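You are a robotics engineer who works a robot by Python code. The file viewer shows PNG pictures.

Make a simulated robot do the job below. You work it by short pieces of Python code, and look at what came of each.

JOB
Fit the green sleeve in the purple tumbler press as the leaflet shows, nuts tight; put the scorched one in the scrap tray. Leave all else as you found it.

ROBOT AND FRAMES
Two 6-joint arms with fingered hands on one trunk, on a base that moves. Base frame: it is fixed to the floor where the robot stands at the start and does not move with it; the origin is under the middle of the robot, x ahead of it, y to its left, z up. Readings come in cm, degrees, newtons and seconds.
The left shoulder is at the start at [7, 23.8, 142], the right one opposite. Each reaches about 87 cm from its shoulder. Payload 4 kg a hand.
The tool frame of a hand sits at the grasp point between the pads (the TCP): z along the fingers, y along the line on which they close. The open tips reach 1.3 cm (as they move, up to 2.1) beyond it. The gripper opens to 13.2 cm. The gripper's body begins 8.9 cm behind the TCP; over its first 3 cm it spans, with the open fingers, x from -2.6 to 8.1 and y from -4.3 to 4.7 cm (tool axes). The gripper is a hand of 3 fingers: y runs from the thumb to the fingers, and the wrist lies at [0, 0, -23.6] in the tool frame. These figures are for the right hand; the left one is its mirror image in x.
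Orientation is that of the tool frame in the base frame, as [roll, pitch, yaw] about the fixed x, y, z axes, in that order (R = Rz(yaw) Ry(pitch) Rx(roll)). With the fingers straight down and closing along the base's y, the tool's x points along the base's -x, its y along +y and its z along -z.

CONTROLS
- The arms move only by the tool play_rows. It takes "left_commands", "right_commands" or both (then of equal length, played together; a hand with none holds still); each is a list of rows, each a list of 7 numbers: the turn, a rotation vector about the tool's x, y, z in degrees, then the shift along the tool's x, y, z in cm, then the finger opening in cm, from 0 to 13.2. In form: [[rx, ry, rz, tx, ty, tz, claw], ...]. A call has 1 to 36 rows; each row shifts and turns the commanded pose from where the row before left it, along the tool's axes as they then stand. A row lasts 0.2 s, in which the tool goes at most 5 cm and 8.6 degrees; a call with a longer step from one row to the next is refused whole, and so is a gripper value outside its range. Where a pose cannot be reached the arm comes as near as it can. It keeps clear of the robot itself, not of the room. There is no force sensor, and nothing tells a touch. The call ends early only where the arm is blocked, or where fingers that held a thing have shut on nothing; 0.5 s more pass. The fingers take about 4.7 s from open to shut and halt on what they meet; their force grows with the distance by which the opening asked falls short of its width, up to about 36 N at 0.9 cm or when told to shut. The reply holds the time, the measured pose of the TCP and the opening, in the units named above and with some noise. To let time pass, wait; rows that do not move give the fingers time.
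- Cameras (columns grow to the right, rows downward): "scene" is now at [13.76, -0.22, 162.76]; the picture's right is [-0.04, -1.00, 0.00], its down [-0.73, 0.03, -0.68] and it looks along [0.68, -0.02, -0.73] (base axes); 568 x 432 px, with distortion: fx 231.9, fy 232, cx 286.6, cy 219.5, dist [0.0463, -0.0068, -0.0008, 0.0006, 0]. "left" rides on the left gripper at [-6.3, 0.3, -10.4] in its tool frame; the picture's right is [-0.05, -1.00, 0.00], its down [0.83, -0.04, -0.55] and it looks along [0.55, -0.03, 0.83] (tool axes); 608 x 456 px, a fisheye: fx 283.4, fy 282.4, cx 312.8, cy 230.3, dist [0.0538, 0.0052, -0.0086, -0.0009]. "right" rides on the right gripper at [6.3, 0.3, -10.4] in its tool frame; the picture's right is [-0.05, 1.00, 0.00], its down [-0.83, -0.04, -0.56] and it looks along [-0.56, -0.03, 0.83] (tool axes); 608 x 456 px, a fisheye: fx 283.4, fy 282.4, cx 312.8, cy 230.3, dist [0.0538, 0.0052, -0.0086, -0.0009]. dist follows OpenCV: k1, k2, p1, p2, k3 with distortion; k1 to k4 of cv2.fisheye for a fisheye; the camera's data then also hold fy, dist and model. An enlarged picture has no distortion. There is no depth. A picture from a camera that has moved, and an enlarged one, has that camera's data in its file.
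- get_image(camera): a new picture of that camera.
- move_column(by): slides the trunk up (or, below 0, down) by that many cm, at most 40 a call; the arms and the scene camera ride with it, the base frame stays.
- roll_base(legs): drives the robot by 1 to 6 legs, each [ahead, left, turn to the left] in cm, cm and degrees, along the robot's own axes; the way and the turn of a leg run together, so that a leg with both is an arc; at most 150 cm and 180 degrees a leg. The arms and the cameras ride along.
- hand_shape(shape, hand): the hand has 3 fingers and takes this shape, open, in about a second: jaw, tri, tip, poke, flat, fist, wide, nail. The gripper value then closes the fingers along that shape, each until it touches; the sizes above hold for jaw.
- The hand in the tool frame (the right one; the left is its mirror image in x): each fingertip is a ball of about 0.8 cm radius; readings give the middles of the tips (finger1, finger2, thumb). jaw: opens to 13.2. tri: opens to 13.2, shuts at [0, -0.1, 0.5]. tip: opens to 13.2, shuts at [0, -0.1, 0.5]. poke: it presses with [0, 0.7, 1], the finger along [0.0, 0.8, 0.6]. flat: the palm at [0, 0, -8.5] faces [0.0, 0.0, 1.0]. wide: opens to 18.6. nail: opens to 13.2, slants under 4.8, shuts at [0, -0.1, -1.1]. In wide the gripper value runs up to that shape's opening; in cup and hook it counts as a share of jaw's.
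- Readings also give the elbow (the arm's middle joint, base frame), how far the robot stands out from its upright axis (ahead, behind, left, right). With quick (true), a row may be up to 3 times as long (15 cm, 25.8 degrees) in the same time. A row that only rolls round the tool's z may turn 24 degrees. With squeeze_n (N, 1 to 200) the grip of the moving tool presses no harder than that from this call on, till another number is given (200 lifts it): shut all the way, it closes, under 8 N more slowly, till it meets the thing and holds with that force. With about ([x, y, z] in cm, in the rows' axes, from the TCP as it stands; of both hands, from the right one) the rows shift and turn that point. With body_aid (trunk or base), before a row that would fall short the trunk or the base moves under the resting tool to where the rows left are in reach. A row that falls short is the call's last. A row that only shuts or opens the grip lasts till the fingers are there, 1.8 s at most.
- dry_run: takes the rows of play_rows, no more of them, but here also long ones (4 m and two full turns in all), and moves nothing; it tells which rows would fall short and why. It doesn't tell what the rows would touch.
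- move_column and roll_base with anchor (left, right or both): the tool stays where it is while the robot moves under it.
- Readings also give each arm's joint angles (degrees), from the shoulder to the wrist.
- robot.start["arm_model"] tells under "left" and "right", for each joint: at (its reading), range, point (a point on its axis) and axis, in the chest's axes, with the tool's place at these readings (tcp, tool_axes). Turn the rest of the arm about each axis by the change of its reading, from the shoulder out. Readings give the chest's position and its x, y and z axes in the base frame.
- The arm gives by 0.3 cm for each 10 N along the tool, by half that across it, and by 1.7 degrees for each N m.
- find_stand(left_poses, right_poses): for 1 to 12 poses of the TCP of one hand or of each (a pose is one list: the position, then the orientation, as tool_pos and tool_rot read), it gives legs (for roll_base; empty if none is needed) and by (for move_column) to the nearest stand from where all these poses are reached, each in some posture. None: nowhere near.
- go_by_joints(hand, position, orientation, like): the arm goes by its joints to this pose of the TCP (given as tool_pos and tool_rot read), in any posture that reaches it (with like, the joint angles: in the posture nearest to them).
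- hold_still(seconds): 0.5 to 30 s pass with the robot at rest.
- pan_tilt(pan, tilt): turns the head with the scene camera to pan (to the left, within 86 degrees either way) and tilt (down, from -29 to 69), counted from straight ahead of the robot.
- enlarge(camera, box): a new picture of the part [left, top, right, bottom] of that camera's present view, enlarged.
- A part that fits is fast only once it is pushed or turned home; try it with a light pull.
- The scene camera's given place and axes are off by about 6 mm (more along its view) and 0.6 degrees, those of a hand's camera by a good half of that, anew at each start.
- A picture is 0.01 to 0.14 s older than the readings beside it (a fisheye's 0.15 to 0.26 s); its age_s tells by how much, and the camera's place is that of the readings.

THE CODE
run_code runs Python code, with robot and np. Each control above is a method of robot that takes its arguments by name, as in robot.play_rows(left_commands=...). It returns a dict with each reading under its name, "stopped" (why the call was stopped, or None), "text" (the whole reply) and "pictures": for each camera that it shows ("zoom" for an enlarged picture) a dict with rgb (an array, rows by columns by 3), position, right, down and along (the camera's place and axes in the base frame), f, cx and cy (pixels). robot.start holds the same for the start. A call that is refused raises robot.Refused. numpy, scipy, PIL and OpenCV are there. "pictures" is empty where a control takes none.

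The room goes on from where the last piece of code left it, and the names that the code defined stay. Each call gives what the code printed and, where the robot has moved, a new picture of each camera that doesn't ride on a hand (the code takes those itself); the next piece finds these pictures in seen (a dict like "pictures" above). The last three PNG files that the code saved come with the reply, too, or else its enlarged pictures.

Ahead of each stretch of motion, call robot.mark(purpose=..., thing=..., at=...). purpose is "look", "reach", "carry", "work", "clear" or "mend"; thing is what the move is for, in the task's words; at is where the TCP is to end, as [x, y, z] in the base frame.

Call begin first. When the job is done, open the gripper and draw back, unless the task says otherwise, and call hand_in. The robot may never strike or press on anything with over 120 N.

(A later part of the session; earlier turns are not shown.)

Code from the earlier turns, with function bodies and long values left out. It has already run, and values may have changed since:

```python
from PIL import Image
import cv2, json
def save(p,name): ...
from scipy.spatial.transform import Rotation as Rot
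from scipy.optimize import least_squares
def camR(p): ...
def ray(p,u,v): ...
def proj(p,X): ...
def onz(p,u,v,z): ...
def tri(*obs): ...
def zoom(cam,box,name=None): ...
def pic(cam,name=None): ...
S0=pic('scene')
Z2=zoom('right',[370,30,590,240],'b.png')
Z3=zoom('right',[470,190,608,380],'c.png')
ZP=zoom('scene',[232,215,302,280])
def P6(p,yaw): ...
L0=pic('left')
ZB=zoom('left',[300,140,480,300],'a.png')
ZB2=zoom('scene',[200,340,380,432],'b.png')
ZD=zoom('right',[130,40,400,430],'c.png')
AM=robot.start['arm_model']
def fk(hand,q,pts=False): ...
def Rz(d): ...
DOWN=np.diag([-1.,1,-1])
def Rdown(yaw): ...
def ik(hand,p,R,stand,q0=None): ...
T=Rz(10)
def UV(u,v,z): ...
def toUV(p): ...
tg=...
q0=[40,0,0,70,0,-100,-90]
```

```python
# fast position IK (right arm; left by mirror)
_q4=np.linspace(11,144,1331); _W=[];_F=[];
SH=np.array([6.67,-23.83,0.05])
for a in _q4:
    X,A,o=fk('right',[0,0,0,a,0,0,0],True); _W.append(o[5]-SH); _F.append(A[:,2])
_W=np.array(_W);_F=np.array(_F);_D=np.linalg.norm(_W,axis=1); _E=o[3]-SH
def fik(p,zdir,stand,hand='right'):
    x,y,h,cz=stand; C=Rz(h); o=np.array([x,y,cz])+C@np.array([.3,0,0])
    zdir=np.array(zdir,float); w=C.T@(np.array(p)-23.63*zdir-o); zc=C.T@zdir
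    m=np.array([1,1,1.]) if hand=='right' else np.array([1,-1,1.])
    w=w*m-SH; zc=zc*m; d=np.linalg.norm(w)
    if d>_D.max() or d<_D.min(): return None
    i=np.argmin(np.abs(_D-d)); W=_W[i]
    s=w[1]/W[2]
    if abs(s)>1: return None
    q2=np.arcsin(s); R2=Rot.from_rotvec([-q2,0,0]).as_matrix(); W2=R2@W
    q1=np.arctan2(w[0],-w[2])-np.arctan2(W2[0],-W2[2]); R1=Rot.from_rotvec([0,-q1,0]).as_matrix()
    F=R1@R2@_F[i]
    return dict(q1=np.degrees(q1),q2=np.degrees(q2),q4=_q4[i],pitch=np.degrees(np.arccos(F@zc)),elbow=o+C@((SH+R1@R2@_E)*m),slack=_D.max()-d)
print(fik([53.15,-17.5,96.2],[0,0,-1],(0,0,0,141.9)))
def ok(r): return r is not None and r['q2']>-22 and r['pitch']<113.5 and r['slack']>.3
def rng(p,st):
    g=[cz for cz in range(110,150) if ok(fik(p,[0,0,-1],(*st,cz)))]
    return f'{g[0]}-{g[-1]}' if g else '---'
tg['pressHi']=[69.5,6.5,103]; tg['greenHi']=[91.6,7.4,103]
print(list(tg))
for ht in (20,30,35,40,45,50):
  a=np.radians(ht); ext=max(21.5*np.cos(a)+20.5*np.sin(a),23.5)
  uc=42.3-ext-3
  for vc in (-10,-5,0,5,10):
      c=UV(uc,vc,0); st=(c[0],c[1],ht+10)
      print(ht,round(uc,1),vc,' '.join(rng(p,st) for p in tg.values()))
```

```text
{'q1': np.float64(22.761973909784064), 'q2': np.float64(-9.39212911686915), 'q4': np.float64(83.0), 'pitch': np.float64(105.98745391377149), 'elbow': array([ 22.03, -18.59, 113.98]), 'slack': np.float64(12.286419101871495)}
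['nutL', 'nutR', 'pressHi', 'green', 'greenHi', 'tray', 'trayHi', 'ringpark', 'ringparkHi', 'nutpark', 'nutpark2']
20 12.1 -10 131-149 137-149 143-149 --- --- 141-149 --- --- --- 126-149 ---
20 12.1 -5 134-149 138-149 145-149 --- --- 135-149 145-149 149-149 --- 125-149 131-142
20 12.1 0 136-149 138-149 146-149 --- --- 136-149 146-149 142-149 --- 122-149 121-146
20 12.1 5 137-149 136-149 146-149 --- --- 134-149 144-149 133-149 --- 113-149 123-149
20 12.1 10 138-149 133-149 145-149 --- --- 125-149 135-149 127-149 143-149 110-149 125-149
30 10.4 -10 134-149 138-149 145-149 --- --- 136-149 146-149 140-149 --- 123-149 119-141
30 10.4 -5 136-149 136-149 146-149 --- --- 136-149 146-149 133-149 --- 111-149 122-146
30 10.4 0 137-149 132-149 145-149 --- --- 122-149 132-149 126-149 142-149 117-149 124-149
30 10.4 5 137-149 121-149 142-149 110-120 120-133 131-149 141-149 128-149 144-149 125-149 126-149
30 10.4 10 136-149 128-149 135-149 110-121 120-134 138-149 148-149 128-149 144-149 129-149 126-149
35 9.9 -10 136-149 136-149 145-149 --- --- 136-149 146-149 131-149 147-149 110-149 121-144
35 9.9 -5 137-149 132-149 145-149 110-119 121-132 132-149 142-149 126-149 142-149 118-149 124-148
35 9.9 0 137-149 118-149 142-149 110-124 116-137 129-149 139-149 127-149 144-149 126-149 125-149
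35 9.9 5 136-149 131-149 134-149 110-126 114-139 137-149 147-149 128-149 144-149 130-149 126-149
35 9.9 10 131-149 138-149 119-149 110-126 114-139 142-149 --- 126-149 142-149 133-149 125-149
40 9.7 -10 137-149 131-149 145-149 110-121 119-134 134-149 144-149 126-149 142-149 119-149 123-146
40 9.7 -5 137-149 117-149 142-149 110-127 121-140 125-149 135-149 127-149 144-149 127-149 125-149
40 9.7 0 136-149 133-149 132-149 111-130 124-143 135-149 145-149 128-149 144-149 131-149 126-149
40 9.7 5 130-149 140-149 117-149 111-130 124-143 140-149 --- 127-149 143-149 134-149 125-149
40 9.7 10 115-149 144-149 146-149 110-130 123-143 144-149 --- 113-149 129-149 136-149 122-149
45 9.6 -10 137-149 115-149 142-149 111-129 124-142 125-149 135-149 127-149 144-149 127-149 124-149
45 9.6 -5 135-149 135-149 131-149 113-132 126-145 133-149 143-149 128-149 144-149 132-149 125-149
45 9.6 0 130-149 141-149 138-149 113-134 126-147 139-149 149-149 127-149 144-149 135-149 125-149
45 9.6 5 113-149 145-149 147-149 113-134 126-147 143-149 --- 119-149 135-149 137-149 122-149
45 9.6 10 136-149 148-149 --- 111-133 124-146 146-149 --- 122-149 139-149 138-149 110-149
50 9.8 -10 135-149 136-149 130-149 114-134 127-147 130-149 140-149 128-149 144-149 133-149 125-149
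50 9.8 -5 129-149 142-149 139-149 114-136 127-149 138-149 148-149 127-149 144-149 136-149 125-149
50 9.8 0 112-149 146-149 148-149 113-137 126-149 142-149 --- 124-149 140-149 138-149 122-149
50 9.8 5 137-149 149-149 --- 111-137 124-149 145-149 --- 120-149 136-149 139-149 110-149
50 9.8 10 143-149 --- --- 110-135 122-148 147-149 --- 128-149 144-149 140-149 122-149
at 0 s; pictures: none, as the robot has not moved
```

```python
print('rear thing',onz(ZB,410,432,0),onz(ZB,478,430,0),onz(ZB,400,470,0))
ZL=zoom('left',[0,170,250,456],'a.png')
for u,v in [(60,235),(75,275),(175,300),(200,372),(300,372),(15,220)]:
    print(u,v,onz(L0,u,v,0),onz(L0,u,v,80))
ZL2=zoom('scene',[0,200,230,432],'b.png')
for s in np.linspace(0,1,6):
    for p in ([56,-4,103],[58,-6,104],[60,-4,104]):
        r=fik(p,[0,0,-1],(9.5*s,3.2*s,45*s,147)); r2=fik(p,[0,0,-1],(0,0,45*s,147))
        print(round(s,1),p,*[None if r is None else {k:np.round(v,0) .tolist() for k,v in r.items()} for r in (r,r2)])
```

```text
rear thing [-37.87 -37.2    0.  ] [-36.87 -48.36   0.  ] [-46.32 -37.99   0.  ]
60 235 [-33.93 177.3    0.  ] [27.75 67.54 80.  ]
75 275 [-66.82 182.12   0.  ] [19.25 68.79 80.  ]
175 300 [-78.15 106.54   0.  ] [16.33 49.27 80.  ]
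200 372 [-169.88  111.91    0.  ] [-7.37 50.65 80.  ]
300 372 [-154.97   28.44    0.  ] [-3.52 29.09 80.  ]
15 220 [-24.58 220.76   0.  ] [30.16 78.77 80.  ]
0.0 [56, -4, 103] {'q1': 32.0, 'q2': -25.0, 'q4': 66.0, 'pitch': 100.0, 'elbow': [25.0, -11.0, 124.0], 'slack': 7.0} {'q1': 32.0, 'q2': -25.0, 'q4': 66.0, 'pitch': 100.0, 'elbow': [25.0, -11.0, 124.0], 'slack': 7.0}
0.0 [58, -6, 104] {'q1': 36.0, 'q2': -21.0, 'q4': 63.0, 'pitch': 100.0, 'elbow': [27.0, -12.0, 125.0], 'slack': 6.0} {'q1': 36.0, 'q2': -21.0, 'q4': 63.0, 'pitch': 100.0, 'elbow': [27.0, -12.0, 125.0], 'slack': 6.0}
0.0 [60, -4, 104] {'q1': 42.0, 'q2': -22.0, 'q4': 52.0, 'pitch': 96.0, 'elbow': [29.0, -12.0, 127.0], 'slack': 4.0} {'q1': 42.0, 'q2': -22.0, 'q4': 52.0, 'pitch': 96.0, 'elbow': [29.0, -12.0, 127.0], 'slack': 4.0}
0.2 [56, -4, 103] {'q1': 23.0, 'q2': -16.0, 'q4': 84.0, 'pitch': 107.0, 'elbow': [26.0, -11.0, 120.0], 'slack': 13.0} {'q1': 27.0, 'q2': -16.0, 'q4': 78.0, 'pitch': 106.0, 'elbow': [26.0, -11.0, 121.0], 'slack': 11.0}
0.2 [58, -6, 104] {'q1': 26.0, 'q2': -12.0, 'q4': 82.0, 'pitch': 109.0, 'elbow': [28.0, -12.0, 120.0], 'slack': 12.0} {'q1': 30.0, 'q2': -12.0, 'q4': 76.0, 'pitch': 107.0, 'elbow': [28.0, -13.0, 121.0], 'slack': 10.0}
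0.2 [60, -4, 104] {'q1': 31.0, 'q2': -14.0, 'q4': 74.0, 'pitch': 106.0, 'elbow': [30.0, -11.0, 122.0], 'slack': 10.0} {'q1': 35.0, 'q2': -13.0, 'q4': 68.0, 'pitch': 103.0, 'elbow': [30.0, -12.0, 123.0], 'slack': 8.0}
0.4 [56, -4, 103] {'q1': 14.0, 'q2': -5.0, 'q4': 99.0, 'pitch': 113.0, 'elbow': [27.0, -13.0, 117.0], 'slack': 18.0} {'q1': 21.0, 'q2': -4.0, 'q4': 89.0, 'pitch': 110.0, 'elbow': [27.0, -14.0, 118.0], 'slack': 14.0}
0.4 [58, -6, 104] {'q1': 17.0, 'q2': -0.0, 'q4': 97.0, 'pitch': 114.0, 'elbow': [30.0, -15.0, 117.0], 'slack': 17.0} {'q1': 24.0, 'q2': -0.0, 'q4': 87.0, 'pitch': 111.0, 'elbow': [29.0, -15.0, 119.0], 'slack': 14.0}
0.4 [60, -4, 104] {'q1': 21.0, 'q2': -2.0, 'q4': 91.0, 'pitch': 112.0, 'elbow': [31.0, -13.0, 118.0], 'slack': 15.0} {'q1': 29.0, 'q2': -2.0, 'q4': 80.0, 'pitch': 109.0, 'elbow': [31.0, -14.0, 120.0], 'slack': 11.0}
0.6 [56, -4, 103] {'q1': 4.0, 'q2': 11.0, 'q4': 111.0, 'pitch': 115.0, 'elbow': [30.0, -19.0, 116.0], 'slack': 23.0} {'q1': 14.0, 'q2': 10.0, 'q4': 98.0, 'pitch': 113.0, 'elbow': [29.0, -18.0, 117.0], 'slack': 18.0}
0.6 [58, -6, 104] {'q1': 6.0, 'q2': 17.0, 'q4': 110.0, 'pitch': 115.0, 'elbow': [33.0, -22.0, 117.0], 'slack': 22.0} {'q1': 17.0, 'q2': 14.0, 'q4': 96.0, 'pitch': 113.0, 'elbow': [31.0, -20.0, 118.0], 'slack': 17.0}
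0.6 [60, -4, 104] {'q1': 11.0, 'q2': 13.0, 'q4': 104.0, 'pitch': 115.0, 'elbow': [34.0, -19.0, 117.0], 'slack': 20.0} {'q1': 21.0, 'q2': 12.0, 'q4': 90.0, 'pitch': 111.0, 'elbow': [33.0, -17.0, 119.0], 'slack': 15.0}
0.8 [56, -4, 103] {'q1': -10.0, 'q2': 33.0, 'q4': 122.0, 'pitch': 106.0, 'elbow': [36.0, -28.0, 120.0], 'slack': 28.0} {'q1': 5.0, 'q2': 28.0, 'q4': 106.0, 'pitch': 109.0, 'elbow': [33.0, -24.0, 119.0], 'slack': 21.0}
0.8 [58, -6, 104] {'q1': -11.0, 'q2': 43.0, 'q4': 120.0, 'pitch': 102.0, 'elbow': [39.0, -31.0, 123.0], 'slack': 27.0} {'q1': 5.0, 'q2': 34.0, 'q4': 104.0, 'pitch': 107.0, 'elbow': [35.0, -26.0, 121.0], 'slack': 20.0}
0.8 [60, -4, 104] {'q1': -4.0, 'q2': 35.0, 'q4': 115.0, 'pitch': 107.0, 'elbow': [39.0, -27.0, 121.0], 'slack': 25.0} {'q1': 11.0, 'q2': 29.0, 'q4': 98.0, 'pitch': 108.0, 'elbow': [36.0, -23.0, 120.0], 'slack': 18.0}
1.0 [56, -4, 103] None {'q1': -12.0, 'q2': 54.0, 'q4': 112.0, 'pitch': 91.0, 'elbow': [39.0, -31.0, 128.0], 'slack': 23.0}
1.0 [58, -6, 104] None {'q1': -15.0, 'q2': 62.0, 'q4': 110.0, 'pitch': 85.0, 'elbow': [41.0, -33.0, 132.0], 'slack': 22.0}
1.0 [60, -4, 104] None {'q1': -5.0, 'q2': 53.0, 'q4': 105.0, 'pitch': 94.0, 'elbow': [41.0, -29.0, 128.0], 'slack': 20.0}
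at 0 s; pictures: a.png, b.png
```

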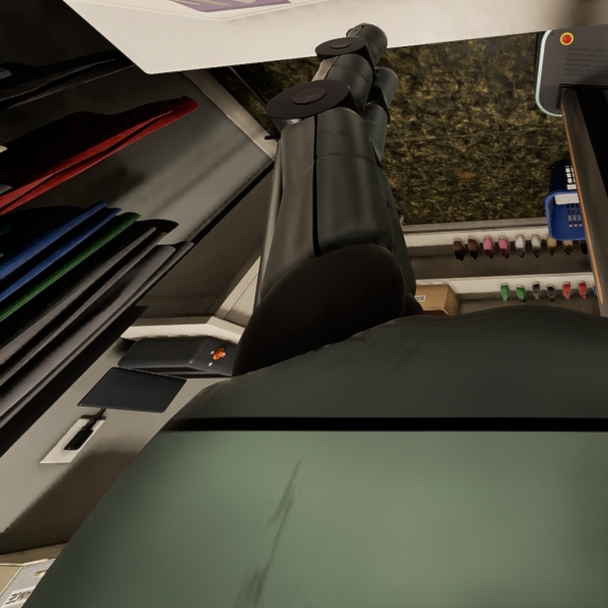

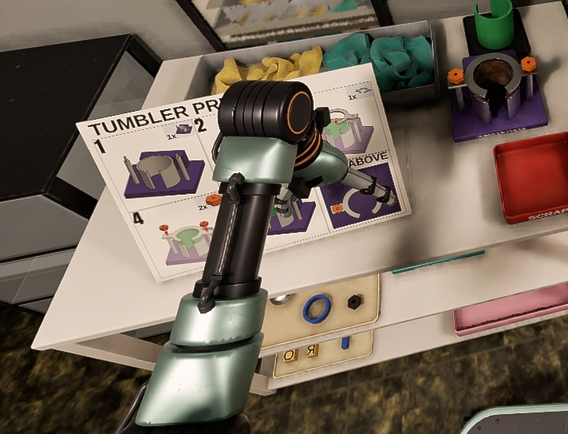

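```python
from scipy.spatial.transform import Slerp
ST=dict(robot.start)
def upd(r,show=True):
    ST.update({k:v for k,v in r.items() if k!='pictures'})
    if show: print('t',ST['t'],'stop',r.get('stopped'),'pos',ST['right_tool_pos'],'rot',ST['right_tool_rot'],'open',ST['right_opening'],'q',ST['right_joint angles'])
    return r
def cur(): return np.array(ST['right_tool_pos'],float), Rot.from_euler('xyz',ST['right_tool_rot'],degrees=True).as_matrix()
def yawof(R): M=R@DOWN.T; return np.degrees(np.arctan2(M[1,0]-M[0,1],M[0,0]+M[1,1]))
GR=[13.2]
def torows(p0,R0,poses):
    rows=[]
    for p,R,g in poses:
        rows.append([*map(float,np.degrees(Rot.from_matrix(R0.T@R).as_rotvec())),*map(float,R0.T@(p-p0)),float(g)]); p0,R0=p,R
    return rows
def plan(pts,dyaw=0,R1=None,g=None,step=3.5,rstep=7.5,blend=3,rspan=(0,1),start=None):
    """smooth path through pts (corners rounded), yaw by dyaw about vertical, ending exactly in R1"""
    p0,R0=start if start else cur()
    P=[p0]+[np.array(p,float) for p in pts]; D=[P[0]]
    for i in range(1,len(P)-1):
        a,b,c=P[i-1:i+2]; la,lc=np.linalg.norm(a-b),np.linalg.norm(c-b)
        s=b+(a-b)/max(la,1e-6)*min(blend,la/2); e=b+(c-b)/max(lc,1e-6)*min(blend,lc/2)
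        D+= [(1-t)**2*s+2*t*(1-t)*b+t*t*e for t in np.linspace(0,1,9)]
    D=np.array(D+[P[-1]]); L=np.r_[0,np.cumsum(np.linalg.norm(np.diff(D,axis=0),axis=1)+1e-9)]
    if R1 is None: R1=Rdown(yawof(R0)+dyaw)
    res=Rot.from_matrix((Rz(dyaw)@R0).T@R1).as_rotvec()
    ang=(abs(dyaw)+np.degrees(np.linalg.norm(res)))/(rspan[1]-rspan[0])
    m=max(L[-1]/step,ang/rstep); n=max(1,int(np.ceil(m)))
    w=np.ones(n) if m<.8 else np.r_[.5,np.ones(n-1),.5] if n<4 else np.r_[.33,.67,np.ones(n-2),.67,.33]
    S=np.cumsum(w)/w.sum(); g=GR[0] if g is None else g; out=[]
    for s in S:
        k=np.clip((s-rspan[0])/(rspan[1]-rspan[0]),0,1)
        out.append((np.array([np.interp(s*L[-1],L,D[:,j]) for j in range(3)]),Rz(dyaw*k)@R0@Rot.from_rotvec(res*k).as_matrix(),g(s) if callable(g) else g))
    return (p0,R0,out)
CMD=[None]
def play(pl,show=True,**kw):
    rows=torows(*pl)
    for i in range(0,len(rows),36):
        r=upd(robot.play_rows(right_commands=rows[i:i+36],**kw),show)
        if r['stopped']: print(r['text']); break
    GR[0]=rows[-1][6]; CMD[0]=pl[2][-1][:2]
    return r
def dry(pl): print(robot.dry_run(right_commands=torows(*pl)[:36])['text'])
def grip(g,n=1,**kw):
    GR[0]=g; return upd(robot.play_rows(right_commands=[[0,0,0,0,0,0,g]]*n,**kw))
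for ht,uc,vc in [(35,9.3,1.5),(37,9.3,.5),(38,9.2,0)]:
    c=UV(uc,vc,0); print(ht,c,' '.join(rng(p,(c[0],c[1],ht+10)) for p in tg.values()))
robot.mark(purpose='reach',thing='left nut of the tumbler press',at=[53,-10,103])
r=upd(robot.move_column(by=5.5)); print(r['text'])
pl=plan([[53,-10,103]],dyaw=-8,g=6); dry(pl); r=play(pl); print(r['text'])
```

```text
35 [8.9  3.09 0.  ] 137-149 115-149 141-149 110-121 119-134 131-149 141-149 128-149 144-149 127-149 125-149
37 [9.07 2.11 0.  ] 137-149 112-149 139-149 110-124 116-137 132-149 142-149 128-149 144-149 128-149 125-149
38 [9.06 1.6  0.  ] 136-149 110-149 138-149 110-125 115-138 133-149 143-149 128-149 144-149 129-149 125-149
t 1.3 stop None pos [53.11, -17.34, 101.6] rot [-179.9, -0.2, 180.0] open 13.22 q [22.4, -9.5, 0.0, 83.9, -9.2, -106.3, -88.9]
t: 1.3
left_tool_pos: [42.79, 28.88, 102.85]
left_tool_rot: [179.9, -0.1, -179.9]
left_opening: 13.19
left_shape: jaw
left_fingertips: [[-1.19, 7.47, 0.45], [1.17, 7.38, 0.49], [-0.01, -7.46, 0.39]]
left_joint angles: [4.9, 12.0, 0.0, 109.6, 13.2, -114.0, 94.4]
left_elbow: [12.61, 30.31, 116.55]
right_tool_pos: [53.11, -17.34, 101.6]
right_tool_rot: [-179.9, -0.2, 180.0]
right_opening: 13.22
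right_shape: jaw
right_fingertips: [[1.27, 7.43, 0.48], [-1.2, 7.41, 0.49], [-0.01, -7.56, 0.41]]
right_joint angles: [22.4, -9.5, 0.0, 83.9, -9.2, -106.3, -88.9]
right_elbow: [21.83, -18.73, 119.34]
trunk travel left (down, up): [-92.0, 2.0]
robot x, y, heading: [0.06, 0.07, -0.2]
stands out: [56.9, 23.5, 37.2, 30.0]
chest position: [0.42, 0.0, 147.44]
chest axes: [[1.0, 0.0, -0.0023], [0.0, 1.0, -0.0004], [0.0023, 0.0004, 1.0]]
head pan, tilt: [-2.1, 46.7]
right hand would fall short: row 1, 2, 3, 4 (row 1: the arm would meet the robot's body; short by 0.3 cm and 0.0 degrees; no clear posture reaches the last pose from here; it does with the base 0.0 cm ahead and 10.0 to the left; it does with the tool turned by [2.0, 15.0, 0.0] degrees about the base axes; with body_aid the robot looks for a place from which the rows are in reach)
right fingertips at the last pose, as now bent (base frame): [[52.8, -2.6, 102.7], [55.2, -2.9, 102.7], [51.9, -17.5, 102.8]]
t 2.6 stop None pos [53.15, -16.61, 102.04] rot [-179.9, -0.1, 179.0] open 7.08 q [22.5, -10.8, 0.0, 84.0, -10.5, -106.7, -87.8]
t: 2.6
left_tool_pos: [42.8, 28.91, 102.9]
left_tool_rot: [-180.0, -0.1, -179.9]
left_opening: 13.19
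left_shape: jaw
left_fingertips: [[-1.19, 7.47, 0.45], [1.17, 7.38, 0.49], [-0.01, -7.46, 0.39]]
left_joint angles: [4.9, 12.1, 0.0, 109.7, 13.3, -114.1, 94.4]
left_elbow: [12.67, 30.78, 116.24]
right_tool_pos: [53.15, -16.61, 102.04]
right_tool_rot: [-179.9, -0.1, 179.0]
right_opening: 7.08
right_shape: jaw
right_fingertips: [[1.11, 3.99, 0.58], [-1.19, 4.03, 0.51], [0.0, -4.48, 0.35]]
right_joint angles: [22.5, -10.8, 0.0, 84.0, -10.5, -106.7, -87.8]
right_elbow: [21.83, -17.69, 119.73]
right hand out of reach, approached as far as the arm can: row 1 (row 1: the arm would meet the robot's body; short by 0.3 cm and 0.0 degrees)
right joints allow a turn about the tool's z of: [260.0, -80.0]
trunk travel left (down, up): [-92.0, 2.0]
robot x, y, heading: [0.06, 0.07, -0.2]
stands out: [56.9, 23.5, 37.2, 30.1]
chest position: [0.42, 0.01, 147.44]
chest axes: [[1.0, 0.0, -0.0023], [0.0, 1.0, -0.0005], [0.0023, 0.0005, 1.0]]
head pan, tilt: [-2.1, 46.7]
at 3 s; pictures: scene
```

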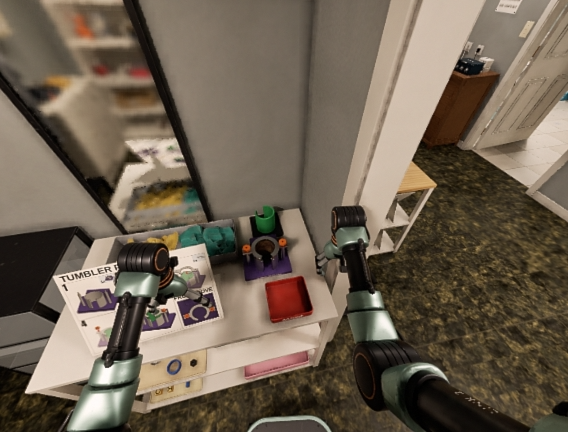

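```python
def dryok(poses):
    t=robot.dry_run(right_commands=torows(*cur(),poses))['text']; return 'fall short' not in t,t
def pose_from(q1,q2,q4):
    X,A,o=fk('right',[q1,q2,0,q4,0,0,0],True); w=o[5]+np.array(ST['chest position']); return w-np.array([0,0,23.63])
LIM={}
for q1,q4 in [(0,90),(10,85),(20,80),(30,70),(40,60),(50,50),(60,40),(75,28)]:
    last=None
    for q2 in range(-2,-24,-1):
        o,t=dryok([(pose_from(22,0,84),DOWN,7),(pose_from(q1,0,q4),DOWN,7),(pose_from(q1,q2,q4),DOWN,7)])
        if not o: break
        last=q2
    LIM[q1]=last; print(q1,q4,last,t[:130])
for ht,uc,vc in [(37,9.3,.5),(38,9.2,2),(40,9.2,2),(40,9.2,4)]:
    c=UV(uc,vc,0); print(ht,vc,c)
    for n,p in tg.items():
        r=fik(p,[0,0,-1],(c[0],c[1],ht+10,124 if 'green' in n else 147.4)); print('  ',n,None if r is None else {k:np.round(v,0).tolist() for k,v in r.items()})
```

```text
0 90 -10 right hand would fall short: row 3 (row 3: the arm would meet the robot's body; short by 0.7 cm and 0.0 degrees; no clear posture 
10 85 -10 right hand would fall short: row 3 (row 3: the arm would meet the robot's body; short by 0.9 cm and 0.0 degrees; no clear posture 
20 80 -10 right hand would fall short: row 3 (row 3: the arm would meet the robot's body; short by 0.9 cm and 0.0 degrees; no clear posture 
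30 70 -13 right hand would fall short: row 3 (row 3: the arm would meet the robot's body; short by 0.9 cm and 0.0 degrees; no clear posture 
40 60 -16 right hand would fall short: row 3 (row 3: the arm would meet the robot's body; short by 1.1 cm and 0.0 degrees; no clear posture 
50 50 -18 right hand would fall short: row 3 (row 3: the arm would meet the robot's body; short by 0.6 cm and 0.0 degrees; no clear posture 
60 40 -20 right hand would fall short: row 3 (row 3: the arm would meet the robot's body; short by 0.8 cm and 0.0 degrees; the last pose is 
75 28 -22 right hand would fall short: row 3 (row 3: the arm would meet the robot's body; short by 0.5 cm and 0.0 degrees; the last pose is 
37 0.5 [9.07 2.11 0.  ]
   nutL {'q1': 14.0, 'q2': 17.0, 'q4': 82.0, 'pitch': 96.0, 'elbow': [45.0, -8.0, 118.0], 'slack': 12.0}
   nutR {'q1': -3.0, 'q2': 40.0, 'q4': 89.0, 'pitch': 86.0, 'elbow': [48.0, -22.0, 123.0], 'slack': 14.0}
   pressHi {'q1': 7.0, 'q2': 35.0, 'q4': 98.0, 'pitch': 103.0, 'elbow': [49.0, -17.0, 122.0], 'slack': 18.0}
   green {'q1': 64.0, 'q2': 32.0, 'q4': 25.0, 'pitch': 93.0, 'elbow': [61.0, -2.0, 115.0], 'slack': 0.0}
   greenHi {'q1': 73.0, 'q2': 33.0, 'q4': 34.0, 'pitch': 109.0, 'elbow': [62.0, -2.0, 119.0], 'slack': 1.0}
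   tray {'q1': -28.0, 'q2': 29.0, 'q4': 111.0, 'pitch': 81.0, 'elbow': [35.0, -27.0, 121.0], 'slack': 23.0}
   trayHi {'q1': -33.0, 'q2': 50.0, 'q4': 129.0, 'pitch': 85.0, 'elbow': [43.0, -32.0, 128.0], 'slack': 31.0}
   ringpark {'q1': -4.0, 'q2': -2.0, 'q4': 81.0, 'pitch': 77.0, 'elbow': [31.0, -8.0, 115.0], 'slack': 12.0}
   ringparkHi {'q1': -6.0, 'q2': -3.0, 'q4': 113.0, 'pitch': 107.0, 'elbow': [30.0, -8.0, 115.0], 'slack': 24.0}
   nutpark {'q1': -8.0, 'q2': 35.0, 'q4': 68.0, 'pitch': 65.0, 'elbow': [44.0, -22.0, 121.0], 'slack': 8.0}
   nutpark2 {'q1': 22.0, 'q2': 4.0, 'q4': 49.0, 'pitch': 71.0, 'elbow': [43.0, 0.0, 119.0], 'slack': 3.0}
38 2 [8.71 3.57 0.  ]
   nutL {'q1': 11.0, 'q2': 21.0, 'q4': 84.0, 'pitch': 95.0, 'elbow': [45.0, -8.0, 119.0], 'slack': 12.0}
   nutR {'q1': -7.0, 'q2': 45.0, 'q4': 89.0, 'pitch': 83.0, 'elbow': [48.0, -22.0, 125.0], 'slack': 14.0}
   pressHi {'q1': 3.0, 'q2': 40.0, 'q4': 99.0, 'pitch': 100.0, 'elbow': [49.0, -18.0, 123.0], 'slack': 18.0}
   green {'q1': 61.0, 'q2': 35.0, 'q4': 28.0, 'pitch': 94.0, 'elbow': [61.0, -1.0, 114.0], 'slack': 1.0}
   greenHi {'q1': 71.0, 'q2': 36.0, 'q4': 36.0, 'pitch': 110.0, 'elbow': [62.0, -1.0, 118.0], 'slack': 2.0}
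   tray {'q1': -32.0, 'q2': 34.0, 'q4': 112.0, 'pitch': 77.0, 'elbow': [37.0, -28.0, 123.0], 'slack': 23.0}
   trayHi {'q1': -40.0, 'q2': 64.0, 'q4': 129.0, 'pitch': 73.0, 'elbow': [48.0, -31.0, 135.0], 'slack': 31.0}
   ringpark {'q1': -7.0, 'q2': 1.0, 'q4': 83.0, 'pitch': 77.0, 'elbow': [31.0, -8.0, 115.0], 'slack': 12.0}
   ringparkHi {'q1': -8.0, 'q2': 2.0, 'q4': 115.0, 'pitch': 107.0, 'elbow': [31.0, -9.0, 115.0], 'slack': 25.0}
   nutpark {'q1': -10.0, 'q2': 38.0, 'q4': 68.0, 'pitch': 63.0, 'elbow': [45.0, -21.0, 122.0], 'slack': 8.0}
   nutpark2 {'q1': 19.0, 'q2': 6.0, 'q4': 53.0, 'pitch': 72.0, 'elbow': [42.0, 0.0, 118.0], 'slack': 4.0}
40 2 [8.71 3.57 0.  ]
   nutL {'q1': 8.0, 'q2': 24.0, 'q4': 85.0, 'pitch': 94.0, 'elbow': [46.0, -9.0, 119.0], 'slack': 13.0}
   nutR {'q1': -11.0, 'q2': 49.0, 'q4': 90.0, 'pitch': 79.0, 'elbow': [49.0, -23.0, 126.0], 'slack': 15.0}
   pressHi {'q1': -1.0, 'q2': 46.0, 'q4': 100.0, 'pitch': 97.0, 'elbow': [51.0, -19.0, 125.0], 'slack': 19.0}
   green {'q1': 57.0, 'q2': 38.0, 'q4': 34.0, 'pitch': 96.0, 'elbow': [61.0, -2.0, 113.0], 'slack': 1.0}
   greenHi {'q1': 67.0, 'q2': 40.0, 'q4': 40.0, 'pitch': 112.0, 'elbow': [63.0, -1.0, 117.0], 'slack': 2.0}
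   tray {'q1': -35.0, 'q2': 38.0, 'q4': 112.0, 'pitch': 74.0, 'elbow': [39.0, -28.0, 125.0], 'slack': 24.0}
   trayHi {'q1': -49.0, 'q2': 78.0, 'q4': 130.0, 'pitch': 61.0, 'elbow': [54.0, -29.0, 141.0], 'slack': 31.0}
   ringpark {'q1': -8.0, 'q2': 3.0, 'q4': 85.0, 'pitch': 77.0, 'elbow': [32.0, -9.0, 115.0], 'slack': 13.0}
   ringparkHi {'q1': -10.0, 'q2': 6.0, 'q4': 117.0, 'pitch': 107.0, 'elbow': [32.0, -10.0, 116.0], 'slack': 25.0}
   nutpark {'q1': -13.0, 'q2': 40.0, 'q4': 69.0, 'pitch': 61.0, 'elbow': [45.0, -22.0, 123.0], 'slack': 8.0}
   nutpark2 {'q1': 17.0, 'q2': 8.0, 'q4': 56.0, 'pitch': 73.0, 'elbow': [43.0, -0.0, 118.0], 'slack': 5.0}
40 4 [8.37 5.54 0.  ]
   nutL {'q1': 6.0, 'q2': 27.0, 'q4': 87.0, 'pitch': 93.0, 'elbow': [46.0, -9.0, 119.0], 'slack': 14.0}
   nutR {'q1': -14.0, 'q2': 53.0, 'q4': 90.0, 'pitch': 76.0, 'elbow': [50.0, -22.0, 128.0], 'slack': 15.0}
   pressHi {'q1': -4.0, 'q2': 51.0, 'q4': 101.0, 'pitch': 93.0, 'elbow': [51.0, -19.0, 127.0], 'slack': 19.0}
   green {'q1': 56.0, 'q2': 40.0, 'q4': 34.0, 'pitch': 97.0, 'elbow': [61.0, -1.0, 113.0], 'slack': 1.0}
   greenHi {'q1': 67.0, 'q2': 42.0, 'q4': 41.0, 'pitch': 112.0, 'elbow': [62.0, -1.0, 117.0], 'slack': 2.0}
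   tray {'q1': -38.0, 'q2': 42.0, 'q4': 112.0, 'pitch': 70.0, 'elbow': [40.0, -28.0, 127.0], 'slack': 24.0}
   trayHi None
   ringpark {'q1': -10.0, 'q2': 6.0, 'q4': 86.0, 'pitch': 76.0, 'elbow': [32.0, -8.0, 116.0], 'slack': 13.0}
   ringparkHi {'q1': -13.0, 'q2': 10.0, 'q4': 118.0, 'pitch': 106.0, 'elbow': [33.0, -11.0, 116.0], 'slack': 26.0}
   nutpark {'q1': -15.0, 'q2': 42.0, 'q4': 68.0, 'pitch': 59.0, 'elbow': [45.0, -21.0, 123.0], 'slack': 8.0}
   nutpark2 {'q1': 14.0, 'q2': 10.0, 'q4': 59.0, 'pitch': 73.0, 'elbow': [42.0, 0.0, 118.0], 'slack': 6.0}
at 3 s; pictures: scene
```

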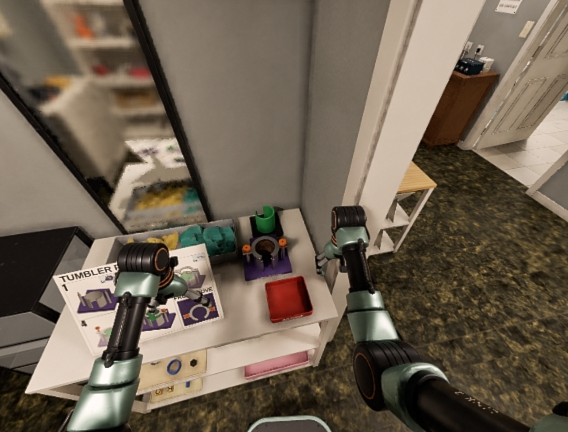

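```python
_play=play
def play(pl,show=True,**kw):
    t=robot.dry_run(right_commands=torows(*pl)[:36])['text']
    if 'fall short' in t: raise RuntimeError(t)
    return _play(pl,show,**kw)
robot.mark(purpose='reach',thing='left nut of the tumbler press',at=[64.5,6,102])
r=upd(robot.roll_base(legs=[[0,0,22],[8.8,-1.9,0]])); print(r['text'])
R1=pic('right','a.png')
```

```text
t 5.8 stop None pos [64.31, 6.0, 102.01] rot [-179.9, -0.2, -159.1] open 5.99 q [22.3, -10.9, 0.0, 84.5, -10.6, -106.8, -87.9]
t: 5.8
left_tool_pos: [37.9, 44.25, 102.99]
left_tool_rot: [-180.0, -0.2, -158.1]
left_opening: 13.19
left_shape: jaw
left_fingertips: [[-1.19, 7.47, 0.45], [1.17, 7.38, 0.49], [-0.01, -7.46, 0.39]]
left_joint angles: [4.9, 12.1, 0.0, 109.8, 13.3, -114.1, 94.5]
left_elbow: [9.29, 34.38, 116.39]
right_tool_pos: [64.31, 6.0, 102.01]
right_tool_rot: [-179.9, -0.2, -159.1]
right_opening: 5.99
right_shape: jaw
right_fingertips: [[1.17, 3.88, 0.69], [-1.23, 3.79, 0.62], [0.04, -3.97, 0.51]]
right_joint angles: [22.3, -10.9, 0.0, 84.5, -10.6, -106.8, -87.9]
right_elbow: [35.68, -6.85, 119.56]
trunk travel left (down, up): [-92.0, 2.0]
robot x, y, heading: [8.55, 1.44, 22.0]
stands out: [57.0, 25.9, 37.2, 30.2]
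chest position: [9.25, 1.87, 147.48]
chest axes: [[0.928, 0.3725, -0.0038], [-0.3725, 0.928, -0.0002], [0.0034, 0.0016, 1.0]]
head pan, tilt: [-2.1, 46.8]
at 6 s; pictures: scene, a.png
```

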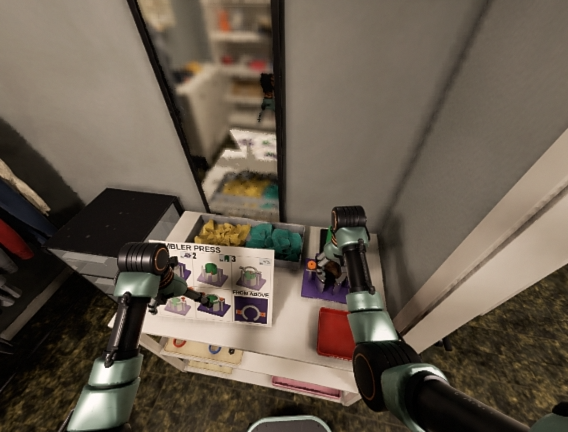

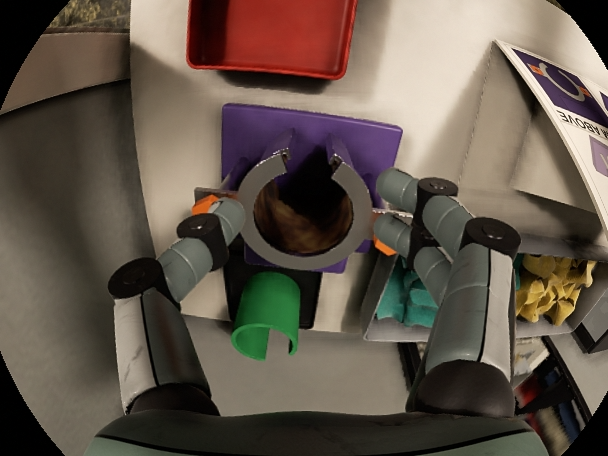

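```python
S1=seen['scene']
zoom('scene',[160,238,280,330],'a.png')
ZB3=zoom('scene',[210,350,380,432],'b.png')
A1=zoom('right',[190,95,410,300],'c.png')
A1g=zoom('right',[215,255,330,370])
```

```text
at 6 s; pictures: a.png, b.png, c.png
```

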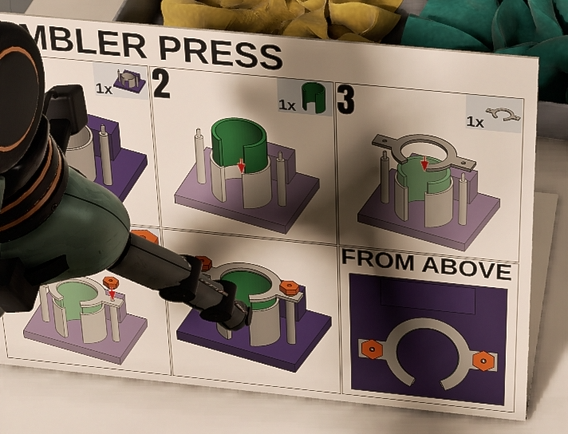

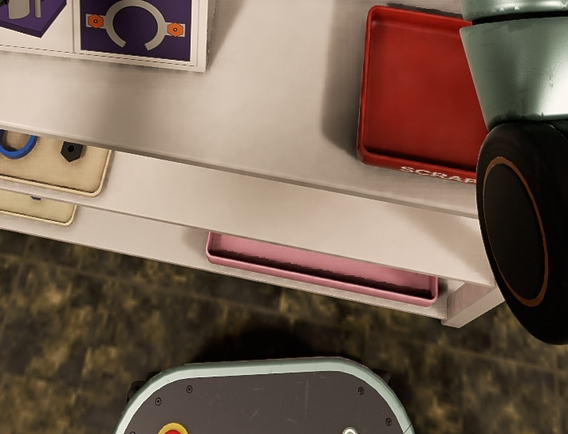

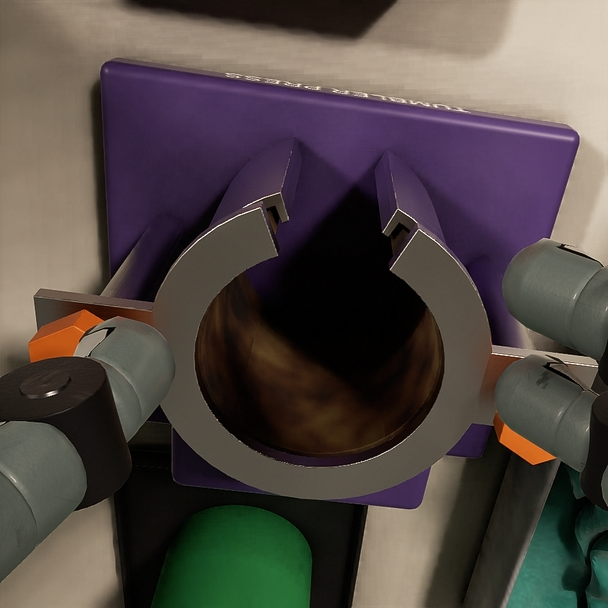

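```python
print('wheel',onz(ZB3,388,374,8),'leg',toUV(onz(ZB3,458,327,0)),'centre',toUV([8.55,1.44,0]))
w=onz(ZB3,388,374,8); gap=toUV(onz(ZB3,458,327,0))[0]-toUV([8.9,1.6,0])[0]-np.hypot(w[0]-8.9,w[1]-1.6); print('gap',gap)
if gap>2:
    r=upd(robot.roll_base(legs=[[0,0,26]],anchor='right')); print(r['text'])
    robot.mark(purpose='look',thing='tumbler press',at=ST['right_tool_pos'])
    r=upd(robot.pan_tilt(pan=-38,tilt=56))
```

```text
wheel [ 36.54 -10.03   8.  ] leg [ 42.92 -28.44   0.  ] centre [ 8.67 -0.07  0.  ]
gap 3.893282440635126
t 9.9 stop None pos [64.28, 5.73, 101.89] rot [-180.0, -0.2, -159.0] open 5.99 q [-1.8, 34.6, 0.0, 107.8, 35.7, -103.0, -52.9]
t: 9.9
left_tool_pos: [16.31, 52.66, 103.07]
left_tool_rot: [-179.9, -0.1, -132.2]
left_opening: 13.19
left_shape: jaw
left_fingertips: [[-1.19, 7.47, 0.45], [1.17, 7.38, 0.49], [-0.01, -7.46, 0.39]]
left_joint angles: [5.1, 12.0, 0.0, 109.4, 13.2, -114.0, 94.4]
left_elbow: [-4.97, 31.52, 116.38]
right_tool_pos: [64.28, 5.73, 101.89]
right_tool_rot: [-180.0, -0.2, -159.0]
right_opening: 5.99
right_shape: jaw
right_fingertips: [[1.17, 3.88, 0.69], [-1.23, 3.79, 0.62], [0.04, -3.97, 0.51]]
right_joint angles: [-1.8, 34.6, 0.0, 107.8, 35.7, -103.0, -52.9]
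right_elbow: [45.99, -20.01, 121.03]
trunk travel left (down, up): [-92.0, 2.0]
robot x, y, heading: [8.47, 1.37, 47.6]
stands out: [51.6, 25.9, 37.1, 49.1]
chest position: [9.13, 1.74, 147.49]
chest axes: [[0.6734, 0.7393, -0.0018], [-0.7393, 0.6734, 0.0004], [0.0015, 0.001, 1.0]]
head pan, tilt: [-2.1, 46.7]
t 11.4 stop None pos [64.3, 5.72, 101.89] rot [-180.0, -0.2, -159.0] open 5.99 q [-1.7, 34.6, 0.0, 107.8, 35.7, -103.0, -52.9]
at 11 s; pictures: scene
```

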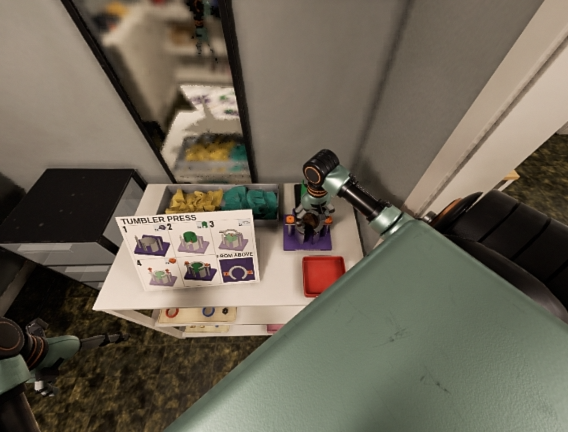

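```python
S2=seen['scene']; print(S2['position'])
zoom('scene',[112,205,265,295],'a.png')
Z2s=zoom('scene',[272,190,348,258],'b.png')
A2=zoom('right',[190,95,410,300],'c.png')
A2g=zoom('right',[215,255,330,370]); R2=pic('right')
STAND=(8.9,1.5,47.6)
```

```text
[ 19.75   6.64 167.02]
at 11 s; pictures: a.png, b.png, c.png
```

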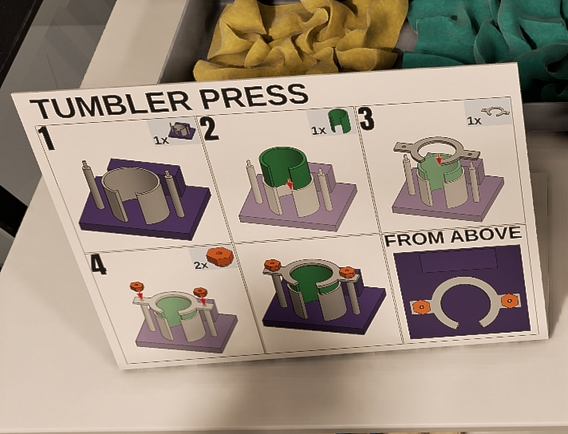

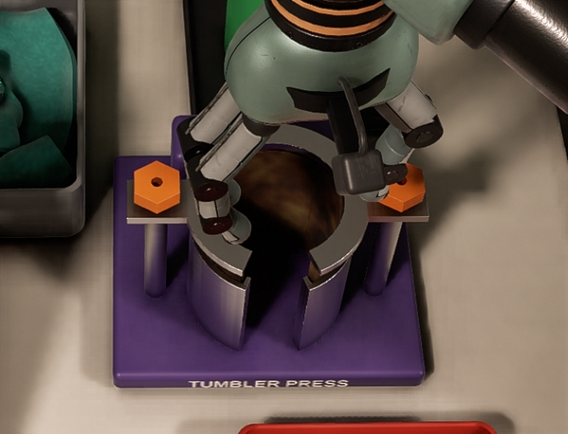

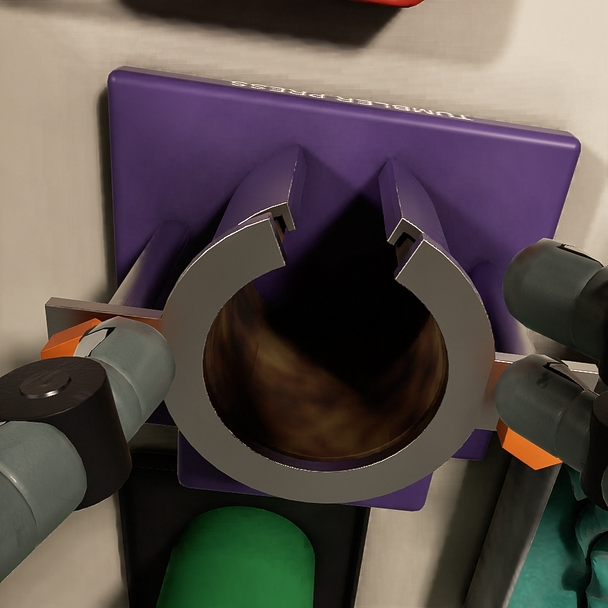

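```python
print('leaflet corner',tri((S0,200,233),(S2,250,209),(S1,274,249)))
print('ringtips',tri((A2,395,278),(Z2s,252,250)),tri((A2,285,264),(Z2s,308,251)))
print('nutL',onz(Z2s,157,181,94.7),tri((Z2s,157,181),(Z3,475,369),(ZP,133,157)))
def plan_roll(dyaw,g=None,rate=22,dz=0,start=None):
    p0,R0=start if start else cur()
    return plan([p0+[0,0,dz]],dyaw=dyaw,R1=Rz(dyaw)@R0,g=g,rstep=rate,start=(p0,R0))
robot.mark(purpose='reach',thing='left nut of the tumbler press',at=[68.3,13.5,100])
r=play(plan([[68.3,13.5,100]],dyaw=-170-yawof(cur()[1]),g=5,rstep=8.4)); print(r['text'])
R3=pic('right','a.png')
A3=zoom('right',[230,140,400,300],'b.png')
A3r=zoom('right',[250,100,540,340],'c.png')
```

```text
leaflet corner (array([ 64.66,  26.78, 102.89]), [0.06, 0.22, 0.28])
ringtips (array([65.25,  7.52, 94.02]), [0.09, 0.09]) (array([65.94,  4.4 , 93.68]), [0.16, 0.16])
nutL [68.56 13.57 94.7 ] (array([68.4 , 13.56, 94.67]), [0.15, 0.1, 0.08])
t 17.5 stop None pos [68.29, 13.46, 100.09] rot [-179.9, 0.1, 10.1] open 4.85 q [14.3, 19.9, 0.0, 89.6, 20.0, -103.8, 127.4]
t: 17.5
left_tool_pos: [16.31, 52.67, 103.06]
left_tool_rot: [-179.9, -0.1, -132.2]
left_opening: 13.19
left_shape: jaw
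left_fingertips: [[-1.19, 7.47, 0.45], [1.17, 7.38, 0.49], [-0.01, -7.46, 0.39]]
left_joint angles: [5.0, 12.0, 0.0, 109.5, 13.2, -114.1, 94.4]
left_elbow: [-5.16, 31.49, 116.55]
right_tool_pos: [68.29, 13.46, 100.09]
right_tool_rot: [-179.9, 0.1, 10.1]
right_opening: 4.85
right_shape: jaw
right_fingertips: [[1.22, 3.18, 0.58], [-1.23, 3.17, 0.59], [0.0, -3.42, 0.47]]
right_joint angles: [14.3, 19.9, 0.0, 89.6, 20.0, -103.8, 127.4]
right_elbow: [46.05, -8.96, 118.91]
right joints allow a turn about the tool's z of: [40.0, -300.0]
trunk travel left (down, up): [-92.0, 2.0]
robot x, y, heading: [8.48, 1.37, 47.6]
stands out: [56.2, 25.9, 37.1, 42.3]
chest position: [9.04, 1.82, 147.48]
chest axes: [[0.6736, 0.7391, -0.0021], [-0.7391, 0.6736, 0.0002], [0.0016, 0.0014, 1.0]]
head pan, tilt: [-38.0, 55.9]
at 18 s; pictures: scene, a.png, b.png, c.png
```

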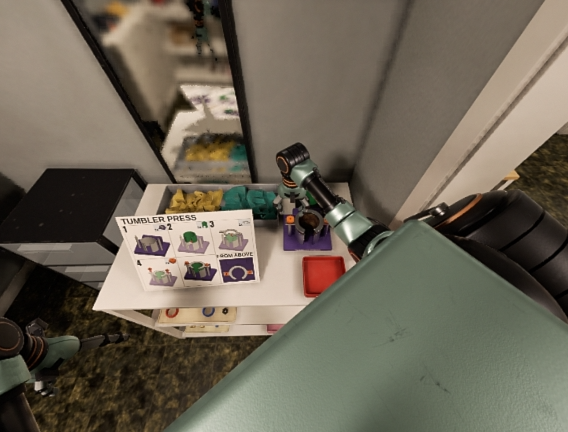

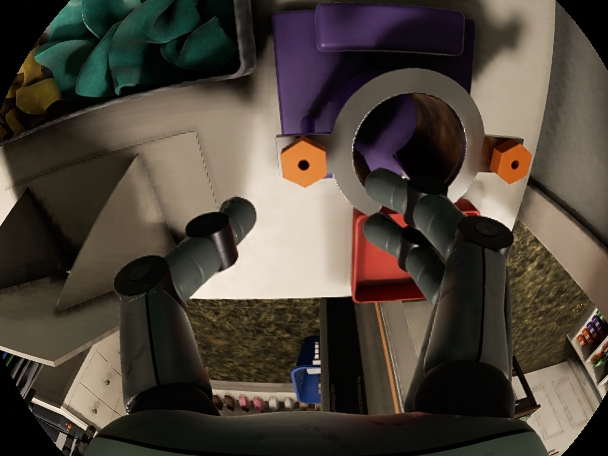

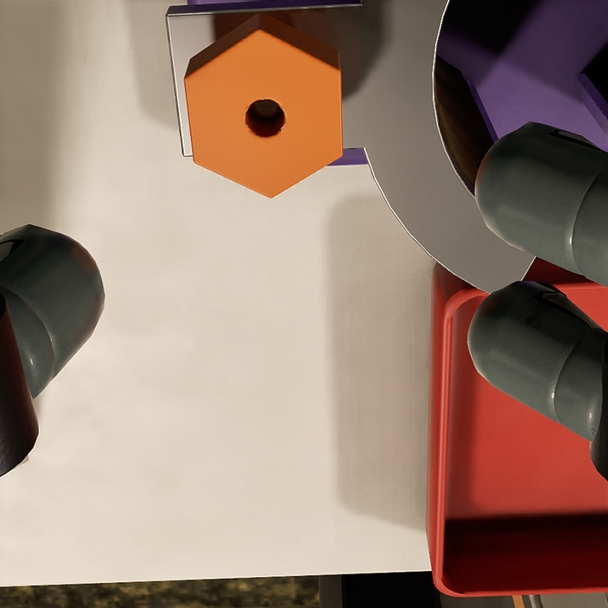

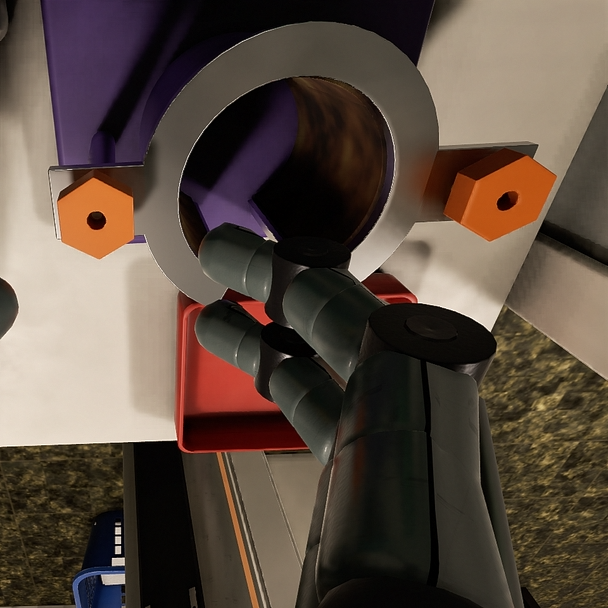

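```python
def ortho(p,c,half,z,N=700,grid=1,name=None,marks=()):
    s=np.linspace(half,-half,N); X,Y=np.meshgrid(c[0]+s,c[1]+s,indexing='ij')
    uv=proj(p,np.stack([X.ravel(),Y.ravel(),np.full(N*N,z)],1)).astype(np.float32)
    im=cv2.remap(p['rgb'],uv[:,0].reshape(N,N),uv[:,1].reshape(N,N),cv2.INTER_CUBIC).copy()
    k=(N-1)/(2*half)
    if grid:
        ov=im.copy()
        for x in np.arange(np.ceil((c[0]-half)/grid)*grid,c[0]+half,grid):
            r_=int(round((c[0]+half-x)*k)); cv2.line(ov,(0,r_),(N,r_),(0,255,255),1); cv2.putText(im,f'{x:g}',(2,r_-2),0,.4,(255,255,0),1)
        for y in np.arange(np.ceil((c[1]-half)/grid)*grid,c[1]+half,grid):
            r_=int(round((c[1]+half-y)*k)); cv2.line(ov,(r_,0),(r_,N),(0,255,255),1); cv2.putText(im,f'{y:g}',(r_+2,12),0,.4,(255,255,0),1)
        im=cv2.addWeighted(im,.8,ov,.2,0)
    for m in marks:
        q=(int(round((c[1]+half-m[1])*k*16)),int(round((c[0]+half-m[0])*k*16))); cv2.circle(im,q,int((m[2] if len(m)>2 else .05)*k*16),(255,0,255),1,cv2.LINE_AA,4)
    if name: Image.fromarray(im).save(name)
    return im
def tipsov(p,name):
    im=p['rgb'].copy(); P,R=cur()
    for t in ST['right_fingertips']:
        c=P+R@np.array(t); d=c-p['position']; D=np.linalg.norm(d); d/=D; a=np.cross(d,[1,0,0]); a/=np.linalg.norm(a); b=np.cross(d,a)
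        for q in proj(p,[c+.8*(np.cos(s)*a+np.sin(s)*b) for s in np.linspace(0,6.28,40)]): cv2.circle(im,(int(round(q[0])),int(round(q[1]))),1,(255,0,255),-1)
    Image.fromarray(im).save(name)
tipsov(A3,'a.png')
print('nutL',tri((A3,266,118),(Z2s,157,181)),tri((A3,266,118),(Z3,475,369)))
print('tabR back',tri((A3r,537,145),(Z2s,425,180)))
# ring circles from both views
inn2=[(285,264),(240,288),(207,335),(204,380),(230,432),(275,463),(330,471),(385,457),(428,420),(447,365),(435,315),(395,278)]
inn3=[(178,200),(190,140),(230,97),(300,76),(360,90),(390,135),(391,185),(365,232)]
for z in (92,92.5,93,93.5,94):
  for p,pts in ((A2,inn2),(A3r,inn3)):
    P=np.array([onz(p,u,v,z) for u,v in pts]); f=least_squares(lambda q:np.hypot(P[:,0]-q[0],P[:,1]-q[1])-q[2],[70,6,4]); print(z,f.x,round(np.abs(f.fun).max(),2),end='  |  ')
  print(onz(A3,266,118,z+1.9),onz(A3r,508,201,z+1.9))
ortho(A2,(69.5,6.5),11,93,name='b.png'); _=ortho(A3r,(69.5,6.5),11,93,name='c.png')
```

```text
nutL (array([68.49, 13.85, 94.76]), [0.28, 0.28]) (array([68.48, 14.05, 94.53]), [0.13, 0.13])
tabR back (array([72.64, -2.07, 92.36]), [0.33, 0.33])
92 [70.18  6.97  4.17] 0.08  |  92 [69.49  6.92  4.2 ] 0.11  |  [68.13 14.12 93.9 ] [70.71 -0.52 93.9 ]
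92.5 [69.88  6.89  4.07] 0.08  |  92.5 [69.62  7.12  4.09] 0.1  |  [68.32 14.13 94.4 ] [70.82 -0.07 94.4 ]
93 [69.59  6.81  3.97] 0.08  |  93 [69.76  7.32  3.97] 0.1  |  [68.51 14.13 94.9 ] [70.93  0.38 94.9 ]
93.5 [69.29  6.73  3.87] 0.08  |  93.5 [69.89  7.52  3.86] 0.1  |  [68.7  14.14 95.4 ] [71.04  0.82 95.4 ]
94 [69.    6.65  3.76] 0.08  |  94 [70.02  7.72  3.74] 0.1  |  [68.89 14.15 95.9 ] [71.15  1.27 95.9 ]
at 18 s; pictures: a.png, b.png, c.png
```

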